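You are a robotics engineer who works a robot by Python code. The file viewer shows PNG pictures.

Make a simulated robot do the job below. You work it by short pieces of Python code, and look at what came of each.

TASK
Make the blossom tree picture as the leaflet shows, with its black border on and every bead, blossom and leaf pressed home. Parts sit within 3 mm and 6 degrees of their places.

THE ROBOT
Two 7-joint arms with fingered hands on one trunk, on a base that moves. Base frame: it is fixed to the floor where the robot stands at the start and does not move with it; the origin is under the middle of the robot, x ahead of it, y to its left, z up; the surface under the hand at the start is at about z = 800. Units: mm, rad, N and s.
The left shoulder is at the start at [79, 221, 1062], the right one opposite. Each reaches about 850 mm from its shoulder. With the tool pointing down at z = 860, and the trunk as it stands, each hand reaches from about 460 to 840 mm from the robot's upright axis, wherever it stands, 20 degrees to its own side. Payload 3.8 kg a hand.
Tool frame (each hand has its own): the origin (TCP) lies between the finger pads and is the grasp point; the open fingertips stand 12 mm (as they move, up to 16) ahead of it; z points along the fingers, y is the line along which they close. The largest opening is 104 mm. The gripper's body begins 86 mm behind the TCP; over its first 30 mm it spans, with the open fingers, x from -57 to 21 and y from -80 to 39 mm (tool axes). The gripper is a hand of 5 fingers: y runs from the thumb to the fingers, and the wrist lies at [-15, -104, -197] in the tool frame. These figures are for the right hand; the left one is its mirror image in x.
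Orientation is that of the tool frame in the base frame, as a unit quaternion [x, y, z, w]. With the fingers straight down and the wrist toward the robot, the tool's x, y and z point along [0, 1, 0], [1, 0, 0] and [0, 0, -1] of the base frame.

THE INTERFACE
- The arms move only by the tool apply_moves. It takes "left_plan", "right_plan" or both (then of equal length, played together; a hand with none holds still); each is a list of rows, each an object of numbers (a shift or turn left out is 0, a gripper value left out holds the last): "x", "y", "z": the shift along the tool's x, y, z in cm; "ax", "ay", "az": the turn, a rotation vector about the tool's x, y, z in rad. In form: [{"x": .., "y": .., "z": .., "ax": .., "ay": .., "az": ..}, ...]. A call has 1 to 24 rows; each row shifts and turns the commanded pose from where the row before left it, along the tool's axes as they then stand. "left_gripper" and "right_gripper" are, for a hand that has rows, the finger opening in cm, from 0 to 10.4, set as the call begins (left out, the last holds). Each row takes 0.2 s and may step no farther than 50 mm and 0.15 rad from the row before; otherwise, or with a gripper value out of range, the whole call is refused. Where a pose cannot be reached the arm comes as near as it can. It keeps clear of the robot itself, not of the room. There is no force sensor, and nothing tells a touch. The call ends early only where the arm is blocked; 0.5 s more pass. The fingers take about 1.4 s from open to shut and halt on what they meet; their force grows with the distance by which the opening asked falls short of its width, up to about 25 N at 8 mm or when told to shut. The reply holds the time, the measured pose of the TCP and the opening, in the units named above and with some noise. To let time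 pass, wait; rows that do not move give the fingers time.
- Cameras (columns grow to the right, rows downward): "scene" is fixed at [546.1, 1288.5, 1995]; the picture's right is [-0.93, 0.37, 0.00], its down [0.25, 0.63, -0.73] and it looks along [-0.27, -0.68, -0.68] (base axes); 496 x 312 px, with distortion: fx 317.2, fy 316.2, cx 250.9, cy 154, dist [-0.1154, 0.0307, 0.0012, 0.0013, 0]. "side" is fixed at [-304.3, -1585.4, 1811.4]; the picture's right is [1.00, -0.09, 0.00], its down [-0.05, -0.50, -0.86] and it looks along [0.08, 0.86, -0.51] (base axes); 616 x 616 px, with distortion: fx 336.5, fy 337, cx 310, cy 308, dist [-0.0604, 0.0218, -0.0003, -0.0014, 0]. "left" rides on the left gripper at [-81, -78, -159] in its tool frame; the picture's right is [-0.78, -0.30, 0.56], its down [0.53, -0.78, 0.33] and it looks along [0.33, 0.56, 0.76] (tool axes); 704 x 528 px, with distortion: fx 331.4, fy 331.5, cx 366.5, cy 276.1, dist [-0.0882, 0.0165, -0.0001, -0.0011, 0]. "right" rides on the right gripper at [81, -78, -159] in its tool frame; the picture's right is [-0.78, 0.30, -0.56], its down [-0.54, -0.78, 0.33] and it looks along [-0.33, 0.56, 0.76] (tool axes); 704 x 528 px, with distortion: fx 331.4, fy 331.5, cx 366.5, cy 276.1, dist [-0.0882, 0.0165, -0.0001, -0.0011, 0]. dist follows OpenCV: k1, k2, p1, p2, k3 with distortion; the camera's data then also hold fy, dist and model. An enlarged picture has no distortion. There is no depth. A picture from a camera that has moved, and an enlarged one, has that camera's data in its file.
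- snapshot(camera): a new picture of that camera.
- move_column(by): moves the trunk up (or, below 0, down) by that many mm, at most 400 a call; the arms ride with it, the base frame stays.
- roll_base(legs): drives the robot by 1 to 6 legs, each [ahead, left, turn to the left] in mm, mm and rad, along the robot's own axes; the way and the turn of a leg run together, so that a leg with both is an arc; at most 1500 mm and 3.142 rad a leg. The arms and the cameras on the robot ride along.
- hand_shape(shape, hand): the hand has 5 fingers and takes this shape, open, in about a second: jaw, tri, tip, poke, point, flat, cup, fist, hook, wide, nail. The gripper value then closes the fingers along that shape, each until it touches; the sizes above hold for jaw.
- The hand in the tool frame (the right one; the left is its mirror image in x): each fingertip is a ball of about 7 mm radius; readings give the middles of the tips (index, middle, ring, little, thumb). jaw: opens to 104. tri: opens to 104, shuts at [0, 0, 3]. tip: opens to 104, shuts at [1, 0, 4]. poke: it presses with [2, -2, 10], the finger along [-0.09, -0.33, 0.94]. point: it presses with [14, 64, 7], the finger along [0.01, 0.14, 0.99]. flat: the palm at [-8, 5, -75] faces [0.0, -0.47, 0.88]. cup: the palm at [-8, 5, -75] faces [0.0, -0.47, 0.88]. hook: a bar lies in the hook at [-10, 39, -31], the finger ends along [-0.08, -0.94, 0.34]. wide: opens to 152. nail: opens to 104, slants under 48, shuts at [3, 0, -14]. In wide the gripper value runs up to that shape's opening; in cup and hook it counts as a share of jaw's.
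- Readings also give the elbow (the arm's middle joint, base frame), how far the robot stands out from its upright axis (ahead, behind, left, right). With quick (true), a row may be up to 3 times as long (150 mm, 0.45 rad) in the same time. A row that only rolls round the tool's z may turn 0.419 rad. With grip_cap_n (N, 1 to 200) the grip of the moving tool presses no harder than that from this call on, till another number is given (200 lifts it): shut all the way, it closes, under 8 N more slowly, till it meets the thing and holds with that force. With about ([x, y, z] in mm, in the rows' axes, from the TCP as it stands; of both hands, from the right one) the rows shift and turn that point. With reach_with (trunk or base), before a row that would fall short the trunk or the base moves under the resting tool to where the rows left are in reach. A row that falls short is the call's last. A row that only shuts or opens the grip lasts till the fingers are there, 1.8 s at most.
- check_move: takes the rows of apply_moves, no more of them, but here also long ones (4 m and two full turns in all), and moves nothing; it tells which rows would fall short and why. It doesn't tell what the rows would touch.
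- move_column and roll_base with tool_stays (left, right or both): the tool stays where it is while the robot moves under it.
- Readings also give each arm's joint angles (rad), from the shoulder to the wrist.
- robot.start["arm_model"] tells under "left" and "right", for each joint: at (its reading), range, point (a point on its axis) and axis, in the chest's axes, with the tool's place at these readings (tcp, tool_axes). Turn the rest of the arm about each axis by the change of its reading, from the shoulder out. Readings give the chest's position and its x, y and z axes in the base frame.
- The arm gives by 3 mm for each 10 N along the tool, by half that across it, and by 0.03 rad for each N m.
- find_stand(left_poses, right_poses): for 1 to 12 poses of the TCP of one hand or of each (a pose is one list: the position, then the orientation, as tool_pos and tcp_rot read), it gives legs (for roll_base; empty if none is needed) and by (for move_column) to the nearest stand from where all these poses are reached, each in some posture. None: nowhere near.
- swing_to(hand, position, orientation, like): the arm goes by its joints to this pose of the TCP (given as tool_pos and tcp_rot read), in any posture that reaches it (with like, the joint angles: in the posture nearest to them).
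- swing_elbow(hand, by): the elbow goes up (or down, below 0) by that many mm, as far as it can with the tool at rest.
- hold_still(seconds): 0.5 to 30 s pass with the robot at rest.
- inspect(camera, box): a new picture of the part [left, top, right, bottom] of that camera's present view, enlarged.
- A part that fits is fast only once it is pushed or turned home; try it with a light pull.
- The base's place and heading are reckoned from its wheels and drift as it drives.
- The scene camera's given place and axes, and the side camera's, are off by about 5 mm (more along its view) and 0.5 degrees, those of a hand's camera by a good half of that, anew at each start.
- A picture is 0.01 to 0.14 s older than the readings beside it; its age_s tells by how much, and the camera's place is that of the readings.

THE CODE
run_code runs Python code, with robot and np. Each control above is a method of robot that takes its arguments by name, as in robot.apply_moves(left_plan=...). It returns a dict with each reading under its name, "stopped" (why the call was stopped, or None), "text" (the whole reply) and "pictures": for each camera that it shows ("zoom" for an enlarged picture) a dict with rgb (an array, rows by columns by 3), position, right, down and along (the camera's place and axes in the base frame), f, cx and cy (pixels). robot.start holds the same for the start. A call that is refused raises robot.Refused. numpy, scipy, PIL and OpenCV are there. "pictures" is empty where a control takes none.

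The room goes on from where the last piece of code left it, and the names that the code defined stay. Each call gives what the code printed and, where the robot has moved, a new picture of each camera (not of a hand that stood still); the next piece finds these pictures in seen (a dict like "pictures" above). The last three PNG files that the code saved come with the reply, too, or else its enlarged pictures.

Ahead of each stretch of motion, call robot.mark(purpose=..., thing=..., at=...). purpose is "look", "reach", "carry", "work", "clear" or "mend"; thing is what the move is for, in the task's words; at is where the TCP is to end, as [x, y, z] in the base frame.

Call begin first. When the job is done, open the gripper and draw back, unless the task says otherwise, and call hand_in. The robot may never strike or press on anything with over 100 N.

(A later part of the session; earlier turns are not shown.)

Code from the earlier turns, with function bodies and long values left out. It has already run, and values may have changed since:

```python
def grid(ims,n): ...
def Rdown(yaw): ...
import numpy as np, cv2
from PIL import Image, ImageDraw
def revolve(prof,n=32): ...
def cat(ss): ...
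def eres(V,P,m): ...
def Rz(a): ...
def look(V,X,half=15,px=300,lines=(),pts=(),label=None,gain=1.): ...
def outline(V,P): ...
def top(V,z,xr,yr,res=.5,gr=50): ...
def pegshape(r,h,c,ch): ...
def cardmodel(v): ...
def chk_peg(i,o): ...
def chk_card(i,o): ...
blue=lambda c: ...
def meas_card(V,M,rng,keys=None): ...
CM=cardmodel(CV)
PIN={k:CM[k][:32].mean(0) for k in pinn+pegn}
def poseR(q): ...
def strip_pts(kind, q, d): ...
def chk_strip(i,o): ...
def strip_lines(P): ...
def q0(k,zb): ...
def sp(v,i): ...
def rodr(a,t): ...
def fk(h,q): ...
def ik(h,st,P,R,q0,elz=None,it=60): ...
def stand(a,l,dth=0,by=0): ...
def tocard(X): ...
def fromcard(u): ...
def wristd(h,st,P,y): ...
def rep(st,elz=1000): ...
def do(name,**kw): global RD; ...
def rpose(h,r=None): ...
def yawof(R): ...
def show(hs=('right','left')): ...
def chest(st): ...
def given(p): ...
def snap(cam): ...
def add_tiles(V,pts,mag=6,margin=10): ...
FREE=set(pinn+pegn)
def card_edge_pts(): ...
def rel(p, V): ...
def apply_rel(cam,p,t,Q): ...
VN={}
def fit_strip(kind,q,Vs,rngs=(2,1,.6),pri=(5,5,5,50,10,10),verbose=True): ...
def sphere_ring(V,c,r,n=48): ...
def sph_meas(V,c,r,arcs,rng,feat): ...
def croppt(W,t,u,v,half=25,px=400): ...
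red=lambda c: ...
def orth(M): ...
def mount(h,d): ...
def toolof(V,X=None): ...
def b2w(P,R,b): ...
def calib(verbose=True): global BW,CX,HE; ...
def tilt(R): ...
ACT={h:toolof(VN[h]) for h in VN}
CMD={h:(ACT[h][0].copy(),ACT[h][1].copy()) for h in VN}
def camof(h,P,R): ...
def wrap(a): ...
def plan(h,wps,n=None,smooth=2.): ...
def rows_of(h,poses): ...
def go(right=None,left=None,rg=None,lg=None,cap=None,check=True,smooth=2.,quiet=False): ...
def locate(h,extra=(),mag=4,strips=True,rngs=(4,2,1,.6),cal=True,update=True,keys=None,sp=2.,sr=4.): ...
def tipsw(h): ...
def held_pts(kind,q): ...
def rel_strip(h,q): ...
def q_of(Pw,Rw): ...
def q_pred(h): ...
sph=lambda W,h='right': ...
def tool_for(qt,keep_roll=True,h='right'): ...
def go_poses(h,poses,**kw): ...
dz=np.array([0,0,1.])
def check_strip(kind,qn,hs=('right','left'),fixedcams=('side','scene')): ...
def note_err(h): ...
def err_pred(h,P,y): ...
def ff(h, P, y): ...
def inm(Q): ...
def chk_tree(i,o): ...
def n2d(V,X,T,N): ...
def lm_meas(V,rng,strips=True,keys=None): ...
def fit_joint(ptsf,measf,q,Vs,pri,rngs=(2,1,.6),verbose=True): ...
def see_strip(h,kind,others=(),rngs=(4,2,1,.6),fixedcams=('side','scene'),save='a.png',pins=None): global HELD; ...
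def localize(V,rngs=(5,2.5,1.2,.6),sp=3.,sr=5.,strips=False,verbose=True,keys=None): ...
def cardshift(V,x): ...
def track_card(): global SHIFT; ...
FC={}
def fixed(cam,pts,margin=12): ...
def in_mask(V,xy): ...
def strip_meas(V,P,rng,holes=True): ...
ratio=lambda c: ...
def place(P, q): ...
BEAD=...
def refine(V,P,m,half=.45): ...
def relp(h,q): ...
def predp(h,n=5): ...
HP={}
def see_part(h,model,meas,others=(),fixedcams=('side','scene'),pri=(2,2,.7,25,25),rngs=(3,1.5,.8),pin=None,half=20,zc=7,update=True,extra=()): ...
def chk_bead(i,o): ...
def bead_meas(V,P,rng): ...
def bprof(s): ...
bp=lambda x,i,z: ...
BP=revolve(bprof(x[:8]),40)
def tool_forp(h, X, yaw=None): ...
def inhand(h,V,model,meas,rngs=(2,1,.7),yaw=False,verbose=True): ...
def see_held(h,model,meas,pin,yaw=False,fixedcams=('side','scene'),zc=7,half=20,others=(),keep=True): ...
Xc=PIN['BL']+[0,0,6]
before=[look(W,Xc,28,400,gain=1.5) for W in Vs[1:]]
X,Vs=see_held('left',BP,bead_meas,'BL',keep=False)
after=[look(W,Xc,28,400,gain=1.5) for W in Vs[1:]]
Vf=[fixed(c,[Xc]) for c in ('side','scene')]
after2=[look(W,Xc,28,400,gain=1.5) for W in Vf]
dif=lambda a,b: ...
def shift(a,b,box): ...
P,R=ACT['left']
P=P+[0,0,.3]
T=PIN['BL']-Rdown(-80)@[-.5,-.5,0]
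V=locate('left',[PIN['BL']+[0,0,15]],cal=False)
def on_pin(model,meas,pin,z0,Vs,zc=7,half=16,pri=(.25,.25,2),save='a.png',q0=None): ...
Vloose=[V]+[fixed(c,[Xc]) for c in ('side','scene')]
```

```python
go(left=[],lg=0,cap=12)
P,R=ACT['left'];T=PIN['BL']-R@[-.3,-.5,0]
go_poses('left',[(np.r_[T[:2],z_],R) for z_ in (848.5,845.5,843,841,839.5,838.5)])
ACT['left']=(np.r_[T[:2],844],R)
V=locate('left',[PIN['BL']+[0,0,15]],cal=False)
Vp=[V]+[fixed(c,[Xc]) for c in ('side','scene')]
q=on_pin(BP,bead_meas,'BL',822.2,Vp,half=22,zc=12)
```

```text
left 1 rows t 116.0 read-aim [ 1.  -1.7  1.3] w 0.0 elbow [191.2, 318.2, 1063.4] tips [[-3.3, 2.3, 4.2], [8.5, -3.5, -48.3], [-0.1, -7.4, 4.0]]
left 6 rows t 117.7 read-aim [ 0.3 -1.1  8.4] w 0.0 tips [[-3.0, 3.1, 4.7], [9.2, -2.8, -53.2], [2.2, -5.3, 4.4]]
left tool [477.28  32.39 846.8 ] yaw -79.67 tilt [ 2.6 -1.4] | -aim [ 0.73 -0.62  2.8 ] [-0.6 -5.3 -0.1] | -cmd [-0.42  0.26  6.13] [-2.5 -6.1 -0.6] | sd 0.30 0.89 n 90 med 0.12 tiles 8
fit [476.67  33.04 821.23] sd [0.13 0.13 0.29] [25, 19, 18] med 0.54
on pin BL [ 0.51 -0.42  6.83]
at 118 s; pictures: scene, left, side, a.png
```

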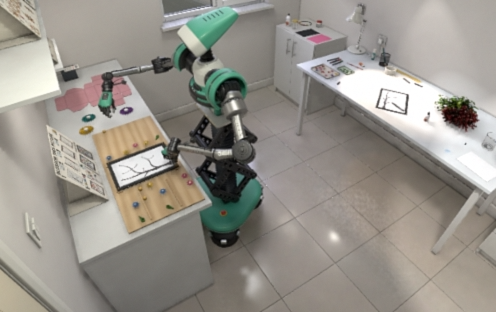

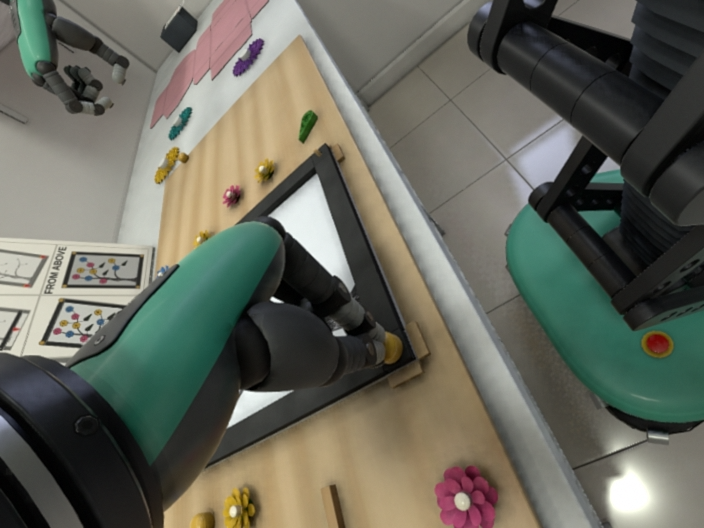

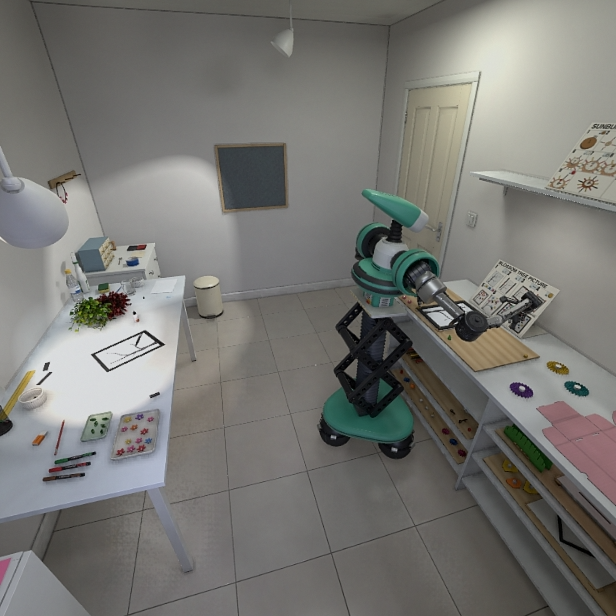

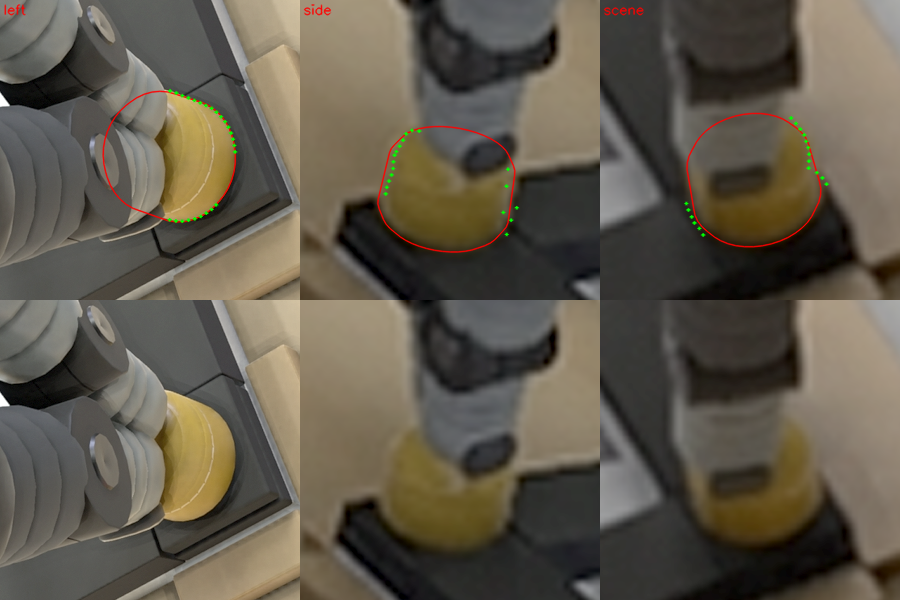

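```python
P,R=ACT['left'];P=P-8.3*dz;ACT['left']=(P,R)
go(left=[(np.r_[P[:2],851.5],R,5)])
go(left=[],lg=26)
V=locate('left',[PIN['BL']+[0,0,15]],cal=False)
Vp=[V]+[fixed(c,[Xc]) for c in ('side','scene')]
q=on_pin(BP,bead_meas,'BL',822.2,Vp)
a=[look(W,Xc,28,400,gain=1.5) for W in Vloose];b=[look(W,Xc,28,400,gain=1.5) for W in Vp]
grid([a[1],b[1],dif(a[1],b[1]),a[0],b[0],dif(a[0],b[0])],3).save('b.png')
for nm,box in (('bead',(140,75,235,215)),('corner',(85,160,145,230)),('inner corner',(330,225,378,290))): print(nm,shift(a[1],b[1],box))
```

```text
left 5 rows t 119.2 read-aim [ 0.6 -0.3  0.5] w 0.0 elbow [198.2, 318.6, 1062.9] tips [[-1.5, 4.1, 4.7], [9.2, -2.8, -53.2], [2.4, -5.4, 2.2]]
left 1 rows t 120.3 read-aim [ 0.6 -0.3  0.4] w 24.7 elbow [198.2, 318.6, 1062.9] tips [[-0.2, 19.5, 4.0], [8.4, -3.3, -47.0], [0.5, -20.5, 3.1]]
left tool [476.73  32.47 851.66] yaw -79.65 tilt [-3.4 -0.9] | -aim [-0.55  0.08  0.16] [0.5 6.  0.4] | -cmd [-1.06  0.38 -2.01] [-2.1 -0.1 -0.2] | sd 0.39 1.05 n 94 med 0.13 tiles 7
fit [476.14  33.37 822.23] sd [0.14 0.11 0.24] [37, 34, 4] med 0.61
on pin BL [-0.02 -0.09  7.83]
bead (np.float64(-0.1400560224089636), np.float64(-0.2801120448179272))
corner (np.float64(0.0), np.float64(0.0))
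inner corner (np.float64(-0.1400560224089636), np.float64(0.0))
at 120 s; pictures: scene, left, side, a.png, b.png
```

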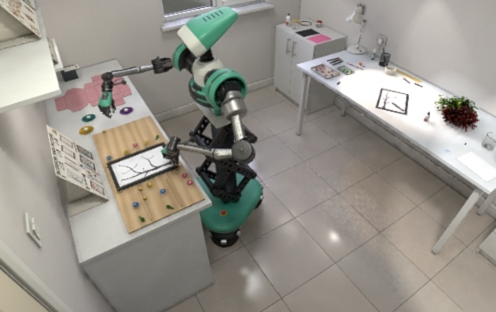

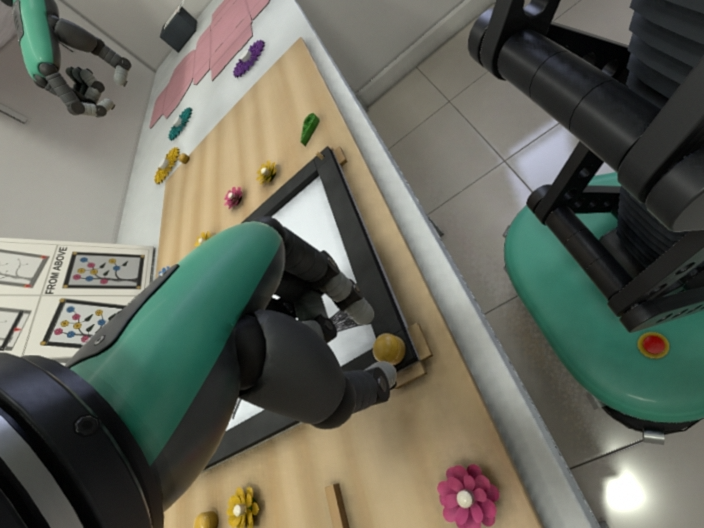

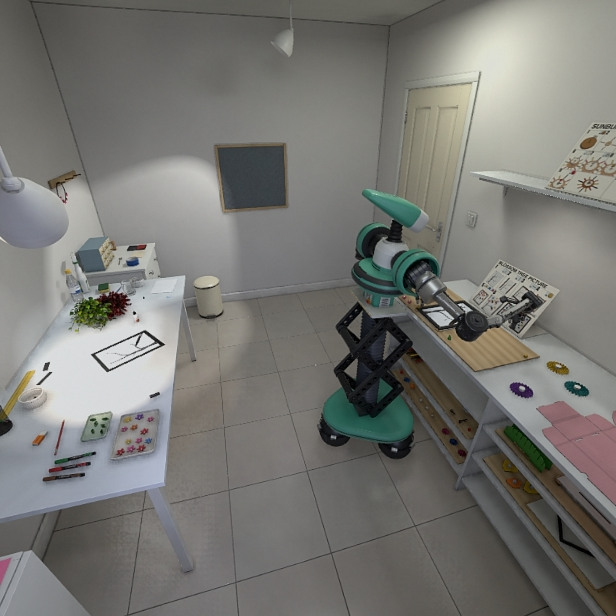

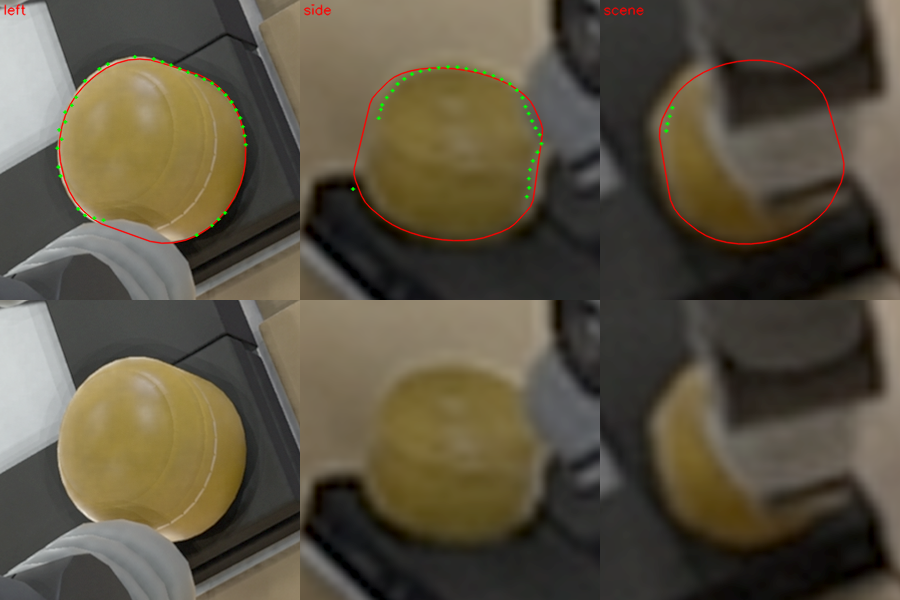

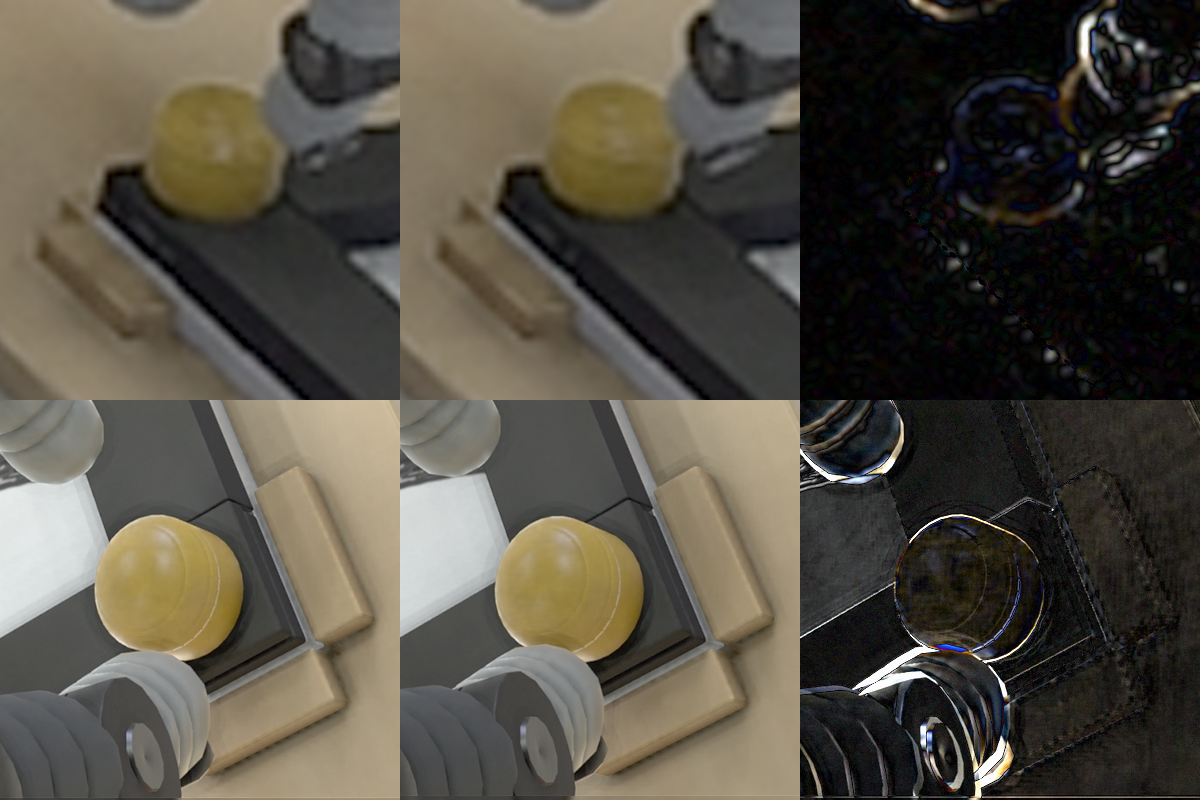

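```python
T=PIN['BL']-Rdown(-80)@[-.3,-1.2,0];T[2]=835.5
go(left=[(T,-80,6)])
go(left=[],lg=0,cap=4)
Vf0=fixed('side',[Xc]);V0_=locate('left',[PIN['BL']+[0,0,15]],cal=False)
P,R=ACT['left'];go_poses('left',[(P+1*dz,R),(P+2*dz,R),(P+2.6*dz,R)])
Vf1=fixed('side',[Xc])
a=look(Vf0,Xc,28,400,gain=1.5);b=look(Vf1,Xc,28,400,gain=1.5);grid([a,b,dif(a,b)],3).save('b.png')
for nm,box in (('bead',(140,75,195,200)),('corner',(85,160,145,230)),('inner corner',(330,225,378,290)),('finger',(260,22,360,90))): print(nm,shift(a,b,box))
```

```text
left 5 rows t 121.6 read-aim [ 1.1 -1.8  0.6] w 24.6 elbow [195.3, 314.4, 1060.2] tips [[-0.2, 19.5, 4.0], [8.4, -3.3, -47.0], [0.5, -20.5, 3.1]]
left 1 rows t 122.9 read-aim [ 1.2 -1.7  0.4] w 13.0 elbow [195.3, 314.4, 1060.2] tips [[-0.9, 12.7, 4.7], [8.3, -3.7, -51.9], [0.1, -15.8, 2.4]]
left tool [476.31  32.4  836.56] yaw -79.90 tilt [2.1 4.4] | -aim [-0.36  0.08  1.06] [ 4.4 -2.1  1.8] | -cmd [-1.42  0.42 -0.95] [ 2.4 -2.2  1.6] | sd 0.51 1.29 n 81 med 0.14 tiles 7
left 3 rows t 123.6 read-aim [ 1.4 -1.3 -0.8] w 12.9 tips [[-0.9, 12.7, 4.7], [7.9, -2.8, -55.1], [0.1, -15.8, 2.4]]
bead (np.float64(0.42016806722689076), np.float64(-1.400560224089636))
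corner (np.float64(0.42016806722689076), np.float64(-1.400560224089636))
inner corner (np.float64(0.1400560224089636), np.float64(-1.5406162464985995))
finger (np.float64(0.42016806722689076), np.float64(-1.680672268907563))
at 124 s; pictures: scene, left, side, b.png
```

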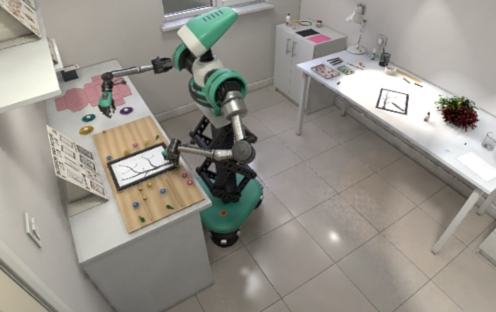

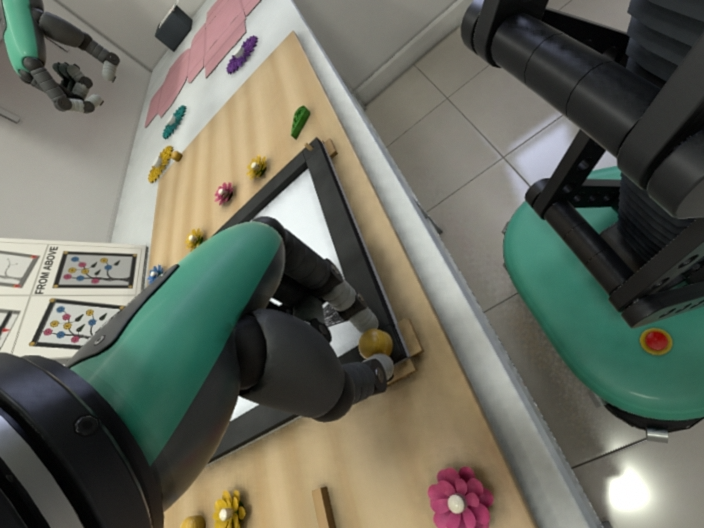

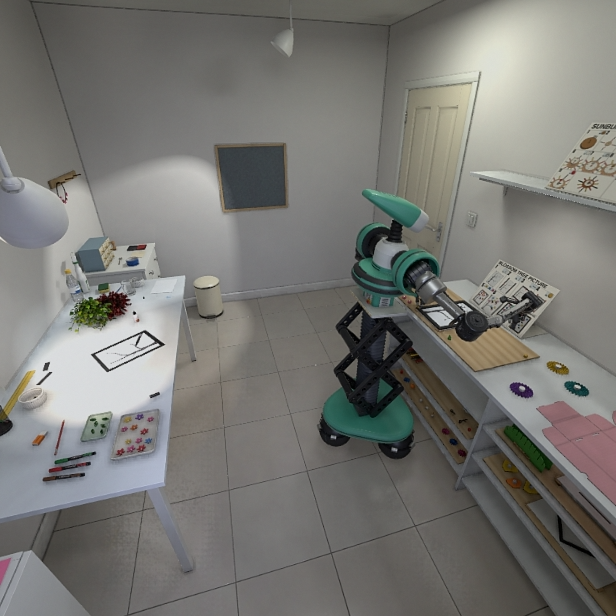

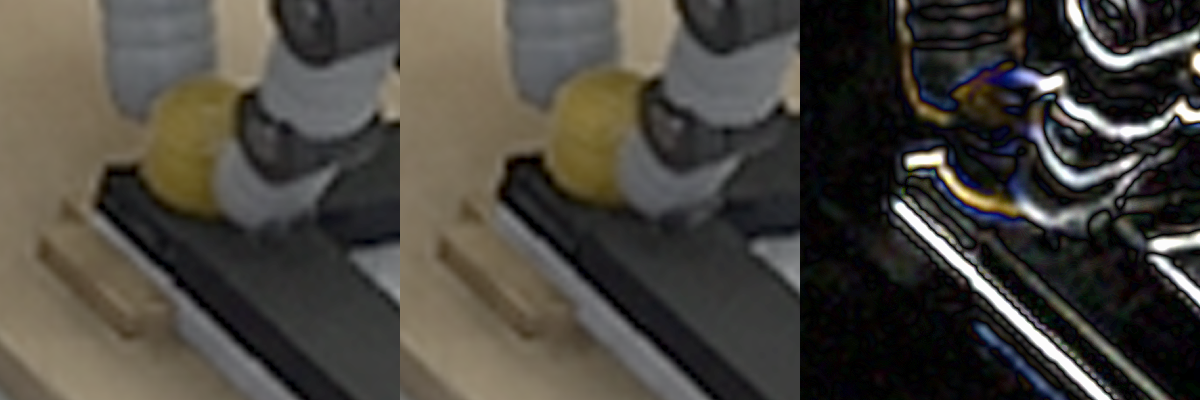

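```python
P,R=ACT['left'];go_poses('left',[(P-1.2*dz,R),(P-2.2*dz,R)])
robot.mark(purpose='clear',thing='first bead',at=[476,33,856])
go(left=[],lg=29);FREE.discard('BL')
def free_z(h): return err_pred(h,ACT[h][0],yawof(ACT[h][1]))[2]
def travel(h,T,yaw,R=None,zc=858,v=34,**kw):
    P0,R0=ACT[h];Ta=ff(h,T,yaw);w=[]
    if P0[2]<zc-3: w.append((np.r_[P0[:2],zc],yawof(R0),kw.pop('vup',13)))
    kw.pop('vup',None)
    w+=[(np.r_[Ta[:2],max(zc,Ta[2]+1)],yaw,v),(Ta,yaw if R is None else R,kw.pop('vdown',10))]
    go(**{h:w},**kw);ACT[h]=(np.array(T,float),ACT[h][1])
GC={'left':np.array([-.4,-1.2,0]),'right':np.array([.6,-.8,0])}
def hover_part(h,B,yaw,model,meas,zg,op,zc=7,pri=(2,2,.05),up=18,fixedcams=('scene',)):
    G=np.r_[B[:2],0]-Rdown(yaw)@GC[h];G[2]=zg+up
    travel(h,G,yaw,**{h[0]+'g':op})
    V=locate(h,[B[:3]+[0,0,zc]]);note_err(h)
    q,ms,Vs=fit_joint(lambda q:place(model,q),meas,B,[V]+[fixed(c,[B[:3]]) for c in fixedcams],pri);print('was',B)
    grid([look(W,q[:3]+[0,0,zc+5],35,400,[(outline(W,place(model,q)),(255,0,0))]+sph(W,h),[(m[4],(0,255,0))],gain=1.3) for W,m in zip(Vs,ms)],len(Vs)).save('a.png')
    return q
ONPIN=False
robot.mark(purpose='reach',thing='second bead',at=[683,124,820])
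qb=hover_part('left',BEAD['b2'],-80,BP,bead_meas,820.5,29)
```

```text
left 2 rows t 124.5 read-aim [ 2.  -0.1  0.3] w 12.9 tips [[-0.9, 12.7, 4.7], [7.9, -2.8, -55.1], [0.1, -15.8, 2.4]]
left 1 rows t 126.2 read-aim [ 1.9 -0.2  0.5] w 26.3 elbow [191.2, 314.9, 1059.2] tips [[-0.7, 21.5, 4.6], [7.2, -4.8, -48.0], [0.6, -22.9, 2.8]]
left 13 rows t 129.1 read-aim [ 1.3 -1.  -1.8] w 26.3 elbow [347.5, 239.7, 1056.7] tips [[-0.7, 21.5, 4.6], [7.2, -4.8, -48.0], [0.6, -22.9, 2.8]]
left tool [682.53 123.22 838.27] yaw -79.98 tilt [0.1 0.7] | -aim [-1.07  0.14 -0.23] [ 0.7 -0.1  0.3] | -cmd [-0.01  0.94 -1.74] [ 3.1 -2.3  1.9] | sd 0.05 0.18 n 774 med 0.23 tiles 6
fit [683.15 124.24 808.41] sd [0.09 0.07 0.05] [46, 7] med 0.44
was [683.  124.2 808.4]
at 129 s; pictures: scene, left, side, a.png
```

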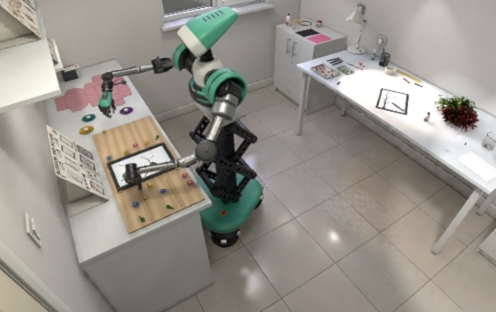

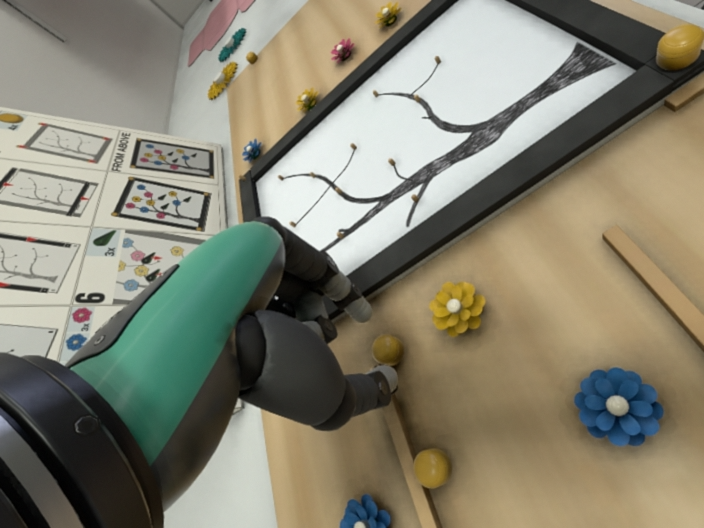

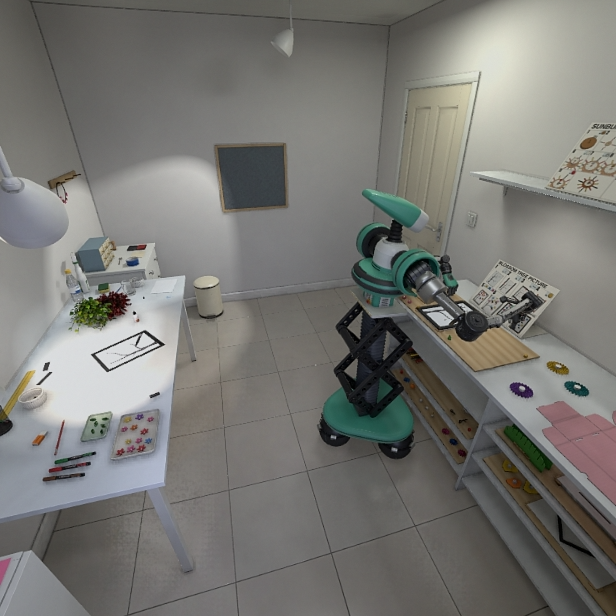

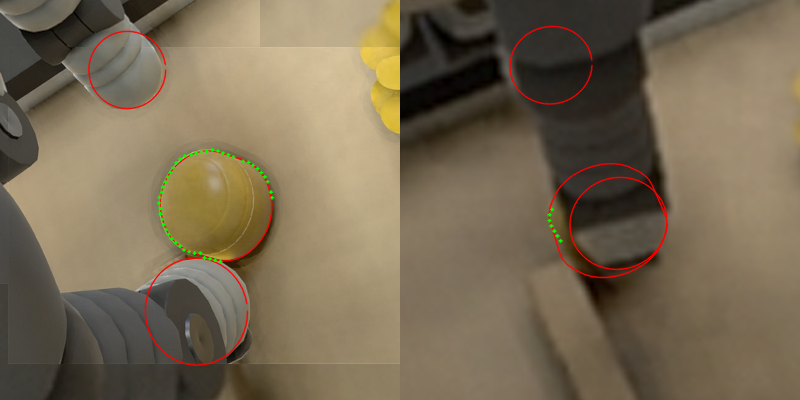

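```python
def grasp(h,q,yaw,model,meas,zg,cap=6,k=.7,pri=(3,3,.02),zc=7,gc=None):
    G=np.r_[q[:2],0]-Rdown(yaw)@(GC[h] if gc is None else gc);G[2]=zg;P,R=ACT[h]
    Ga=G.copy();Ga[:2]=P[:2]+(G[:2]-P[:2])*(k if np.linalg.norm(G[:2]-P[:2])<3 else 1)
    go(**{h:[(np.r_[Ga[:2],zg+.6*(P[2]-zg)],yaw,5),(Ga,yaw,5)]},quiet=True)
    go(**{h:[],h[0]+'g':0},cap=cap)
    V=locate(h,[q[:3]+[0,0,zc]],cal=False)
    q2,ms,Vs=fit_joint(lambda q:place(model,q),meas,q,[V],pri,(4,2,1,.7));HP[h]=relp(h,q2);print('in hand',HP[h][0],'moved',q2-q)
    Image.fromarray(np.hstack([look(V,q2[:3]+[0,0,zc],28,400,[(outline(V,place(model,q2)),(255,0,0))]+sph(V,h),[(ms[0][4],(0,255,0))],gain=1.3),look(V,q2[:3]+[0,0,zc],28,400,gain=1.3)])).save('b.png')
    return q2
def carry(h,pin,yaw,model,meas,above,zc=858,**kw):
    Pt,Rt=tool_forp(h,PIN[pin]+[0,0,above],yaw)
    travel(h,Pt,yaw,Rt,zc=zc,v=30,vup=11,vdown=7)
    X,Vs=see_held(h,model,meas,pin,**kw);note_err(h);return X
q2=grasp('left',qb,-80,BP,bead_meas,820.5)
assert np.abs(HP['left'][0][:2]-GC['left'][:2]).max()<3
robot.mark(purpose='carry',thing='second bead',at=[785,89,835])
X=carry('left','TL',-20,BP,bead_meas,20.5,others=['right'])
```

```text
left 1 rows t 131.7 read-aim [ 0.3 -2.2  1.3] w 12.3 elbow [349.7, 234.8, 1051.9] tips [[0.6, 13.9, 4.2], [7.8, -3.1, -46.0], [-0.4, -17.0, 2.6]]
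left tool [684.44 122.47 821.47] yaw -80.00 tilt [1.3 0.1] | -aim [ 1.05 -0.69  0.97] [ 0.1 -1.3  0. ] | -cmd [ 1.08  0.31 -0.77] [ 3.2 -3.6  2. ] | sd 0.05 0.17 n 741 med 0.23 tiles 6
fit [683.18 122.35 808.41] sd [0.1  0.09 0.02] [34] med 0.78
in hand [-1.27 -0.11 13.06] moved [ 0.03 -1.88  0.  ]
left 14 rows t 134.9 read-aim [-1.1 -2.   0.4] w 12.9 elbow [367.5, 210.4, 1046.6] tips [[-1.0, 13.7, 3.6], [9.5, -4.7, -53.0], [-1.2, -15.7, 3.0]]
left tool [785.23  90.51 848.33] yaw -20.03 tilt [ 1.6 -2.4] | -aim [-0.49  0.23  0.37] [-3.7 -1.1 -0.6] | -cmd [ 0.4   0.55 -0.7 ] [-0.5 -4.6  1.4] | sd 0.11 0.57 n 409 med 0.34 tiles 6
in hand [-1.84  0.43 13.06] change [-0.56  0.54] turn 0 n 49 med 0.82 world [785.03  88.61 835.27] sd [0.03 0.01 0.06]
part - pin TL [-0.16 -0.54 20.87] tilt [-4. -1.] yaw 60.0
right tool [ 750.7  -381.51  950.9 ] yaw 64.84 tilt [-6.2 -2.4] | -aim [ 0.44 -0.03  0.18] [-0.3  0.6  0.6] | -cmd [ 0.73 -0.48 -0.07] [-4.   4.4 -0.8] | sd 0.12 0.21 n 837 med 0.24 tiles 6
at 135 s; pictures: scene, left, side, b.png, a.png
```

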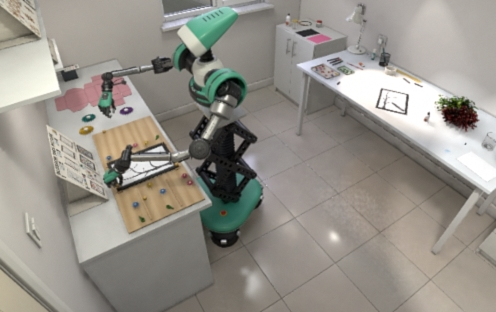

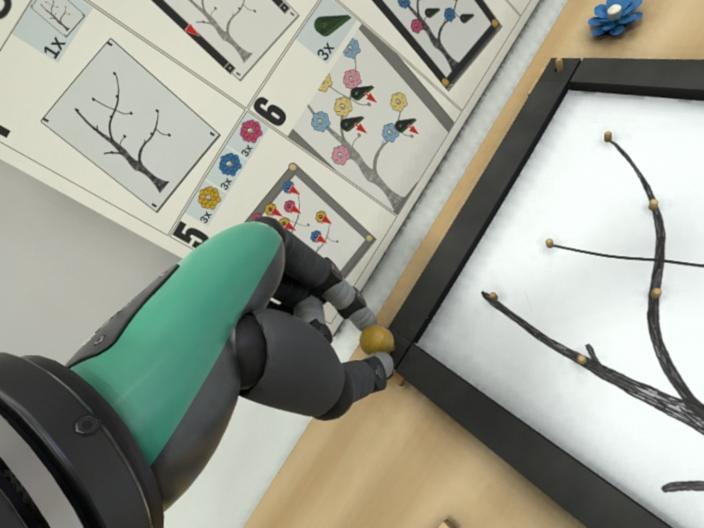

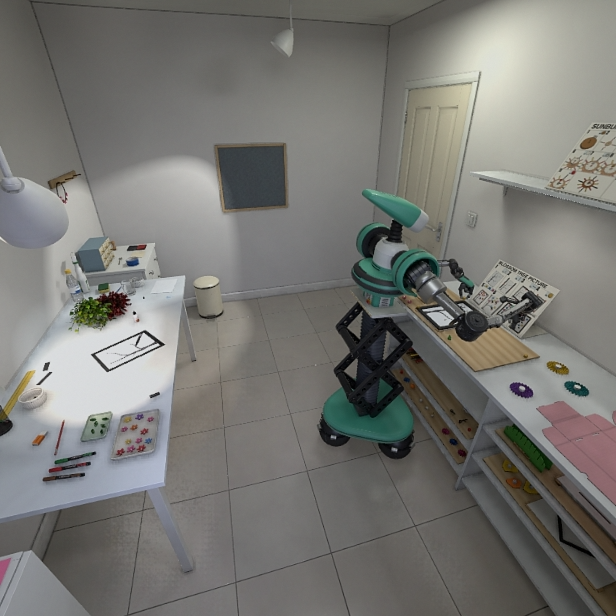

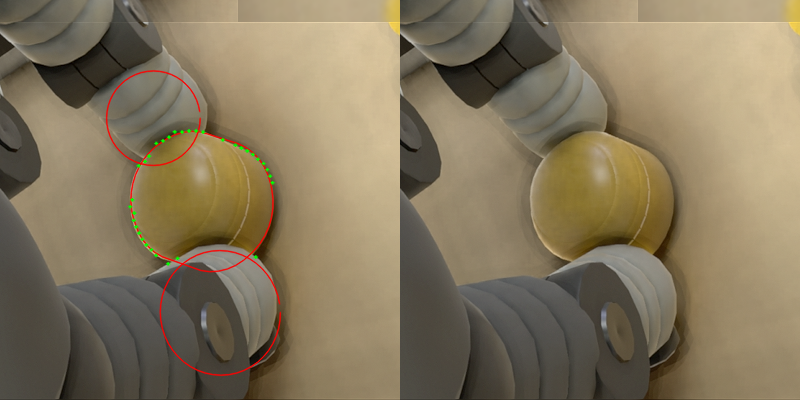

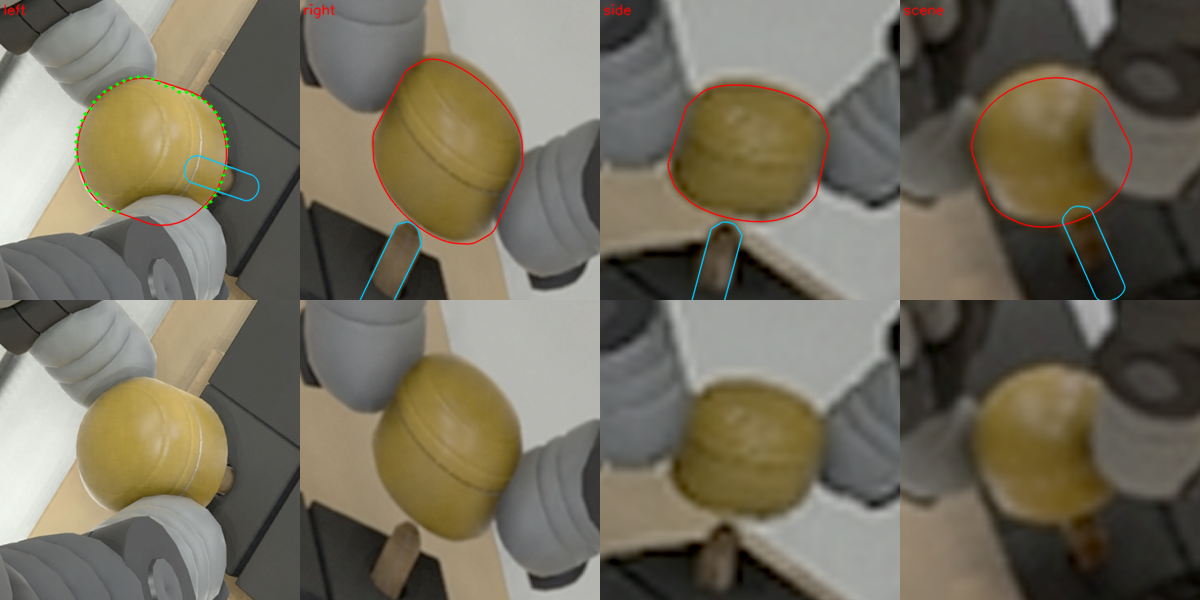

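```python
def stereo(h,Vs,model,meas,pin,pri=(1,1,.6,25,25),zc=7,half=16):
    q,ms,Vs=fit_joint(lambda q:place(model,q),meas,predp(h,len(pri)),Vs,pri,(1.5,1,.7));ACT[h]=toolof(Vs[0]);HP[h]=relp(h,q)
    print('stereo part - pin',pin,(q[:3]-PIN[pin]).round(2),'in hand',HP[h][0])
    grid([look(W,q[:3]+[0,0,zc],half,330,[(outline(W,place(model,q)),(255,0,0)),(outline(W,CM[pin]),(0,200,255))],[(m[4],(0,255,0))],W.cam,gain=1.4) for W,m in zip(Vs,ms)],len(Vs)).save('b.png');return q
q=stereo('left',[VN['left'],VN['right']]+[fixed(c,[X]) for c in FC],BP,bead_meas,'TL')
def engage(h,X,pin,to,k=.75):
    P,R=ACT[h];off=X[:3]-PIN[pin];d=np.r_[-off[:2]*(k if np.linalg.norm(off[:2])<2 else .9),0];D=off[2]-to
    go_poses(h,[(P+d-D*f*dz,R) for f in (.2,.45,.73,1)])
assert np.linalg.norm((q[:3]-PIN['TL'])[:2])<1.6
engage('left',q,'TL',13.5)
X,Vs=see_held('left',BP,bead_meas,'TL',others=['right'])
```

```text
fit [784.99  88.86 835.75  48.19 -21.33] sd [ 0.13  0.11  0.08 13.57 16.05] [49, 56, 63, 28] med 0.50
stereo part - pin TL [-0.2  -0.29 21.35] in hand [-1.62  0.3  12.6 ]
left 4 rows t 136.1 read-aim [-0.9 -1.1 -0.7] w 12.9 tips [[-1.0, 13.7, 3.6], [9.5, -4.7, -53.0], [0.0, -15.6, 3.3]]
left tool [785.4   90.89 839.55] yaw -20.10 tilt [ 0.1 -1.6] | -aim [ 0.    0.17 -0.95] [ 0.7  1.2 -1.1] | -cmd [ 0.45  0.71 -1.63] [ 0.4 -3.2  0.3] | sd 0.11 0.56 n 378 med 0.32 tiles 6
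in hand [-1.65  0.25 12.6 ] change [-0.03 -0.04] turn -0 n 44 med 0.53 world [785.08  89.24 826.95] sd [0.03 0.01 0.06]
part - pin TL [-0.12  0.1  12.55] tilt [ 49. -20.] yaw -0.1
right tool [ 750.9  -381.47  950.78] yaw 64.86 tilt [-6.2 -2.3] | -aim [ 0.2   0.04 -0.13] [0.1 0.  0.3] | -cmd [ 0.94 -0.44 -0.2 ] [-4.   4.4 -0.5] | sd 0.12 0.21 n 840 med 0.25 tiles 6
at 136 s; pictures: scene, left, side, b.png, a.png
```

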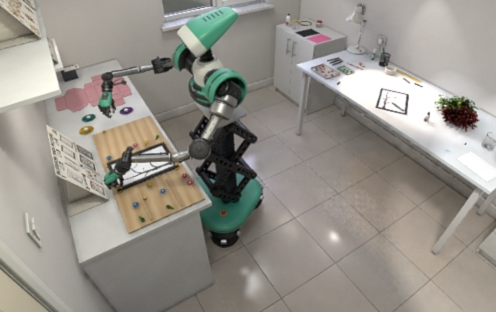

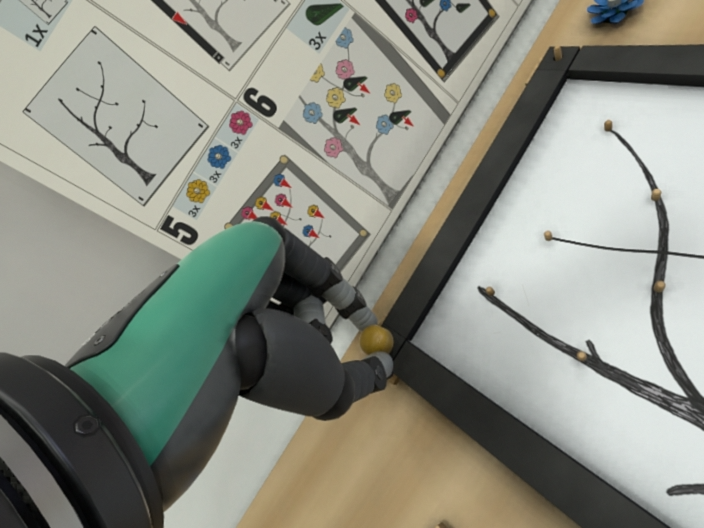

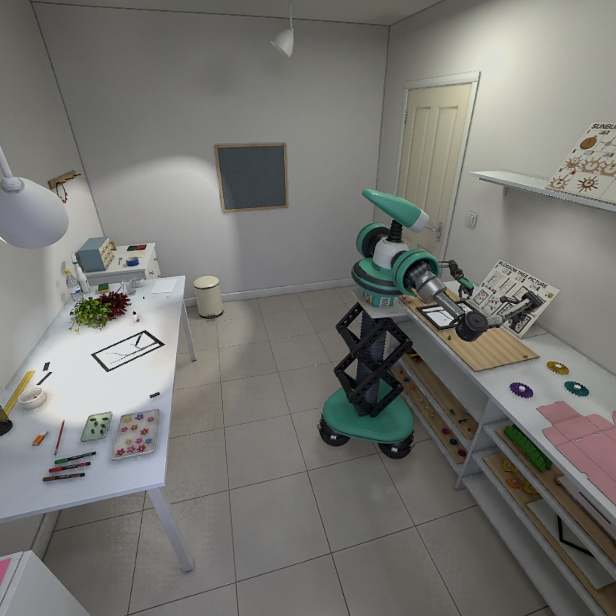

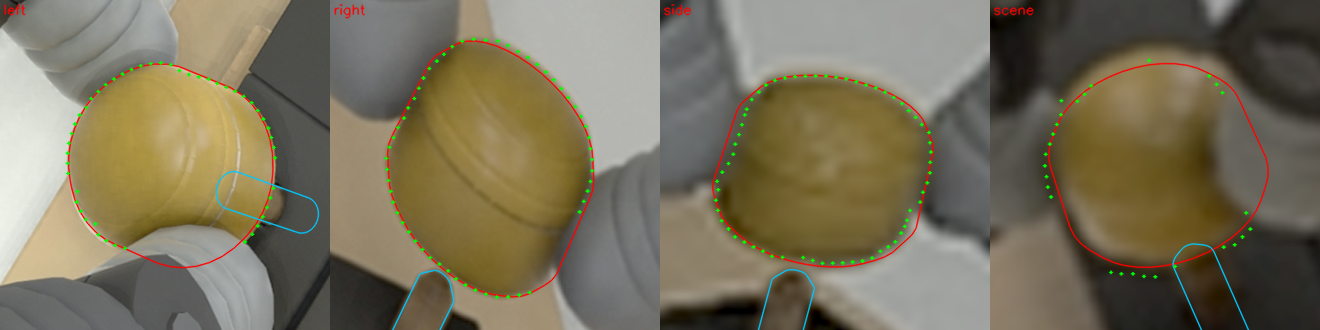

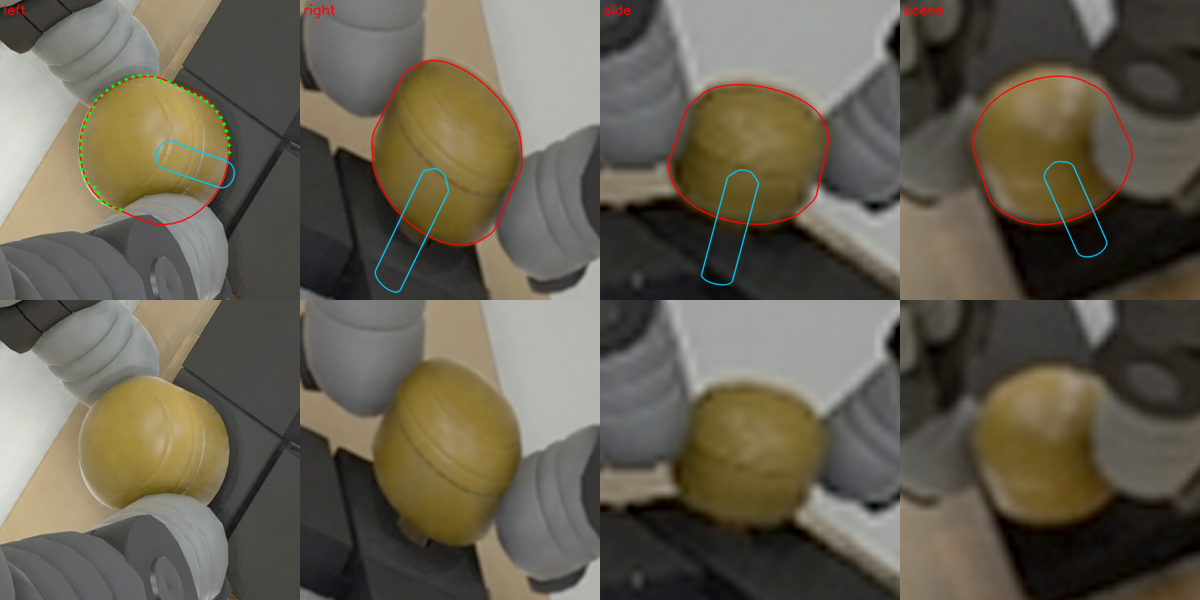

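```python
def seat_release(h,X,pin,seat,topz,op):
    P,R=ACT[h];D=X[2]-PIN[pin][2]-seat-.2
    if D>.5: go_poses(h,[(P-D*f*dz,R) for f in ((.5,1) if D<4 else (.35,.75,1))])
    P,R=ACT[h];zt=topz+11.2+3.5;T=PIN[pin]-R@PC[h];T[2]=zt;H=zt-P[2]
    go_poses(h,[(P+.1*dz,R),(P+.3*dz,R),(P+.25*H*dz,R),(P+.6*H*dz,R),((P+T)/2*[1,1,0]+[0,0,P[2]+.88*H],R),(T,R)],**{h+'_gripper':op/10})
PC={'left':np.array([-.4,-.8,0]),'right':np.array([.6,-.6,0])}
def press(h,pin,topz,depth=7.6,zc=15):
    P,R=ACT[h];T=PIN[pin]-R@PC[h];T=P+(T-P)*.6;zc_=topz+10.6;f0=(ACT[h][0]-CMD[h][0])[2]
    zs=[P[2]-.1,P[2]-.4,zc_+1,zc_-2,zc_-4.6,zc_-depth+1,zc_-depth]
    go_poses(h,[(np.r_[T[:2],z_],R) for z_ in zs],**{h+'_gripper':0,'grip_cap_n':12})
    aim=ACT[h][0].copy();ACT[h]=(np.r_[T[:2],zc_],R)
    V=locate(h,[np.r_[PIN[pin][:2],topz]],cal=False);F=(ACT[h][0][2]-aim[2])/.3;print('PRESS about %.0f N, tool z - top %.1f'%(F,ACT[h][0][2]-topz))
    Vs=[V]+[fixed(c,[np.r_[PIN[pin][:2],topz]]) for c in FC]
    grid([look(W,np.r_[PIN[pin][:2],topz-2],28,300,gain=1.4) for W in Vs],3).save('c.png')
    ACT[h]=(np.r_[ACT[h][0][:2],aim[2]],ACT[h][1]);return F
def lift(h,z=856):
    P,R=ACT[h];go(**{h:[(np.r_[P[:2],z],R,7)]},quiet=True)
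robot.mark(purpose='work',thing='second bead',at=[785,89,846])
seat_release('left',X,'TL',7.8,836.3,26)
ONPIN=True
V=locate('left',[PIN['TL']+[0,0,15]],cal=False);W=locate('right',[PIN['TL']+[0,0,15]],cal=False)
q=on_pin(BP,bead_meas,'TL',822.2,[V,W]);assert abs(q[2]-822.2)<1.2
press('left','TL',836.3)
```

```text
left 3 rows t 137.0 read-aim [1.1 0.4 0.7] w 12.9 tips [[-1.0, 13.7, 3.6], [9.5, -4.7, -53.0], [0.0, -15.6, 3.3]]
left 6 rows t 139.5 read-aim [ 0.2 -1.3  1.4] w 25.1 tips [[0.1, 19.9, 4.0], [8.9, -4.3, -47.5], [0.3, -21.2, 2.9]]
left tool [786.75  89.12 852.16] yaw -20.05 tilt [ 0.8 -1.5] | -aim [ 0.67 -0.12  1.16] [ 0.1 -0.6  0.8] | -cmd [ 1.08  0.59 -0.47] [ 0.5 -3.8  1. ] | sd 0.12 0.61 n 391 med 0.37 tiles 6
right tool [ 750.99 -381.42  950.81] yaw 64.87 tilt [-6.5 -2.4] | -aim [0.09 0.06 0.03] [-0.1  0.3  0.2] | -cmd [ 1.02 -0.39 -0.17] [-4.1  4.7 -0.3] | sd 0.12 0.21 n 846 med 0.24 tiles 6
fit [785.37  88.99 822.5 ] sd [0.07 0.08 0.1 ] [46, 36] med 0.52
on pin TL [ 0.18 -0.15  8.1 ]
left 7 rows t 142.2 read-aim [ 1.2 -2.4  7.4] w 0.3 tips [[-1.8, 0.5, 2.5], [8.9, -2.8, -57.4], [1.4, -8.2, 3.7]]
left tool [787.72  87.73 846.51] yaw -20.12 tilt [ 9.9 -2.5] | -aim [ 1.37 -1.47 -0.39] [-1.  -9.1 -1.2] | -cmd [ 2.5  -0.88  6.74] [ -0.5 -13.   -0.2] | sd 0.12 0.60 n 377 med 0.34 tiles 6
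PRESS about 24 N, tool z - top 10.2
at 142 s; pictures: scene, left, side, a.png, c.png
```

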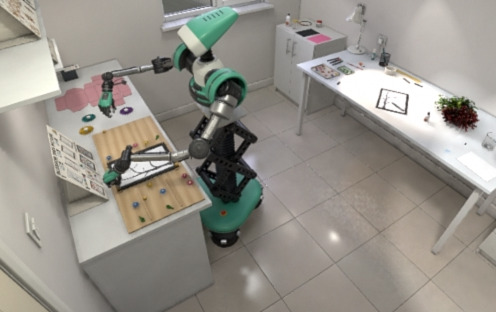

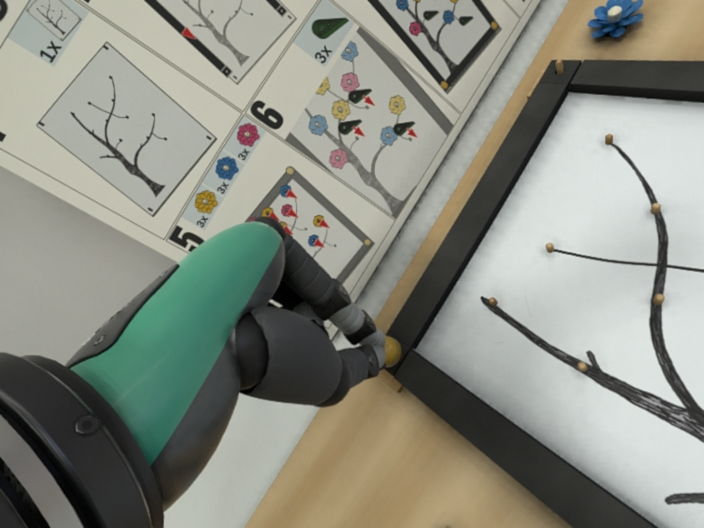

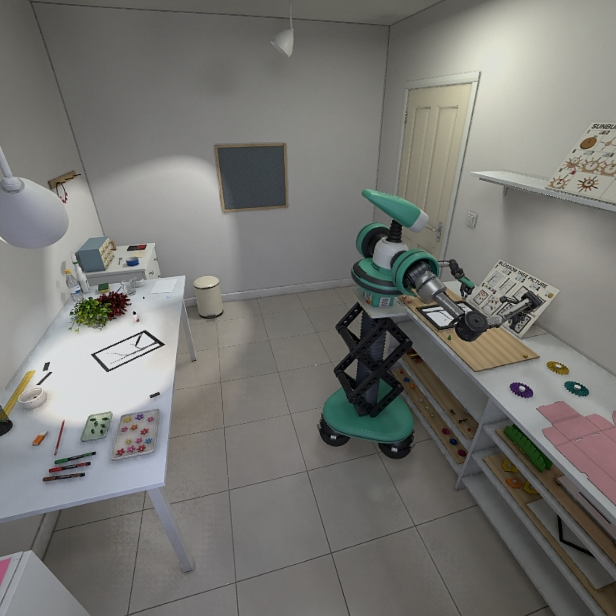

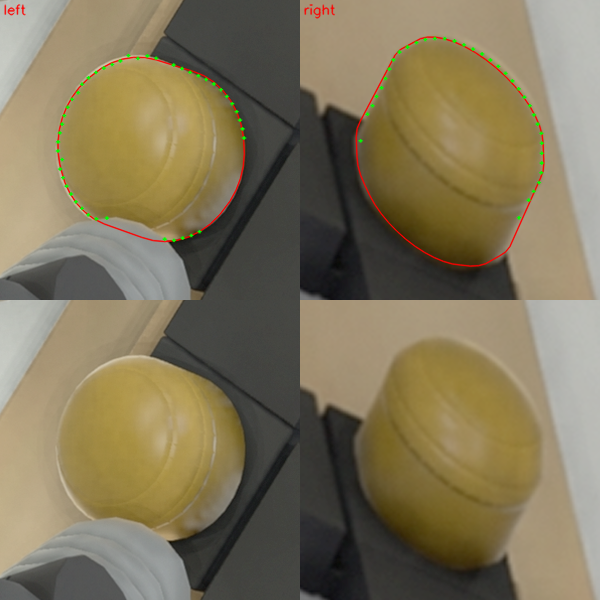

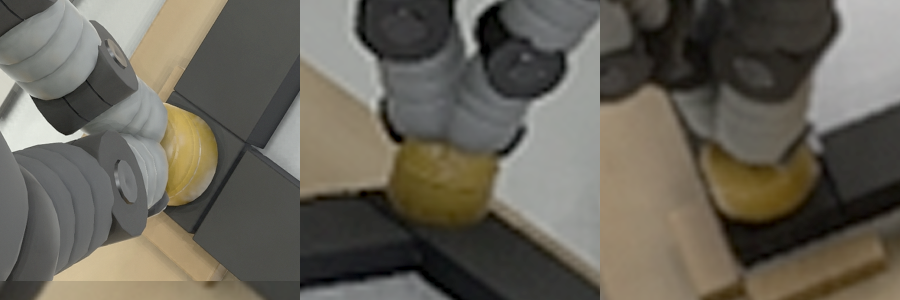

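```python
P,R=ACT['left']
go_poses('left',[(P-1*dz,R),(P-1.7*dz,R),(P-1.7*dz+[0,0,.01],R),(P+2*dz,R),(P+7*dz,R),(P+13*dz,R),(P+17*dz,R)])
FREE.discard('TL')
V=locate('left',[PIN['TL']+[0,0,15]],cal=False);W=locate('right',[PIN['TL']+[0,0,15]],cal=False)
q=on_pin(BP,bead_meas,'TL',822.2,[V,W],save='c.png');ONPIN=False
robot.mark(purpose='reach',thing='third bead',at=[670,193,820])
qb=hover_part('left',BEAD['b3'],-80,BP,bead_meas,820.5,29)
```

```text
left 7 rows t 144.0 read-aim [-2.1 -0.4 -1.4] w 0.3 tips [[-2.1, 1.8, 3.6], [9.1, -3.8, -47.8], [1.2, -7.8, 3.5]]
left tool [786.2   89.14 854.83] yaw -20.10 tilt [ 3.5 -1.6] | -aim [-1.52  1.41 -1.47] [0.9 6.4 0.4] | -cmd [ 0.76  0.55 -1.93] [ 0.4 -6.5  0.2] | sd 0.12 0.61 n 388 med 0.45 tiles 7
right tool [ 751.26 -380.86  951.19] yaw 64.87 tilt [-6.3 -2.5] | -aim [0.27 0.56 0.38] [-0.1 -0.2  0. ] | -cmd [1.29 0.17 0.21] [-4.2  4.5 -0.2] | sd 0.12 0.21 n 858 med 0.24 tiles 6
fit [785.25  89.15 822.73] sd [0.07 0.08 0.1 ] [29, 38] med 0.59
on pin TL [0.06 0.01 8.33]
left 12 rows t 149.5 read-aim [-0.2 -1.   0.6] w 29.3 elbow [335.7, 267.6, 1067.6] tips [[-0.3, 21.1, 4.1], [8.1, -4.5, -47.0], [0.2, -21.9, 3.4]]
left tool [670.37 192.13 839.01] yaw -79.92 tilt [-2.   0.9] | -aim [-0.07  0.32  0.51] [0.9 2.  1.4] | -cmd [ 0.59  1.16 -2.07] [ 1.3 -4.5  1.6] | sd 0.07 0.17 n 815 med 0.18 tiles 5
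fit [669.88 193.22 808.4 ] sd [0.12 0.09 0.05] [38, 6] med 0.50
was [669.84 192.92 808.4 ]
at 150 s; pictures: scene, left, side, c.png, a.png
```

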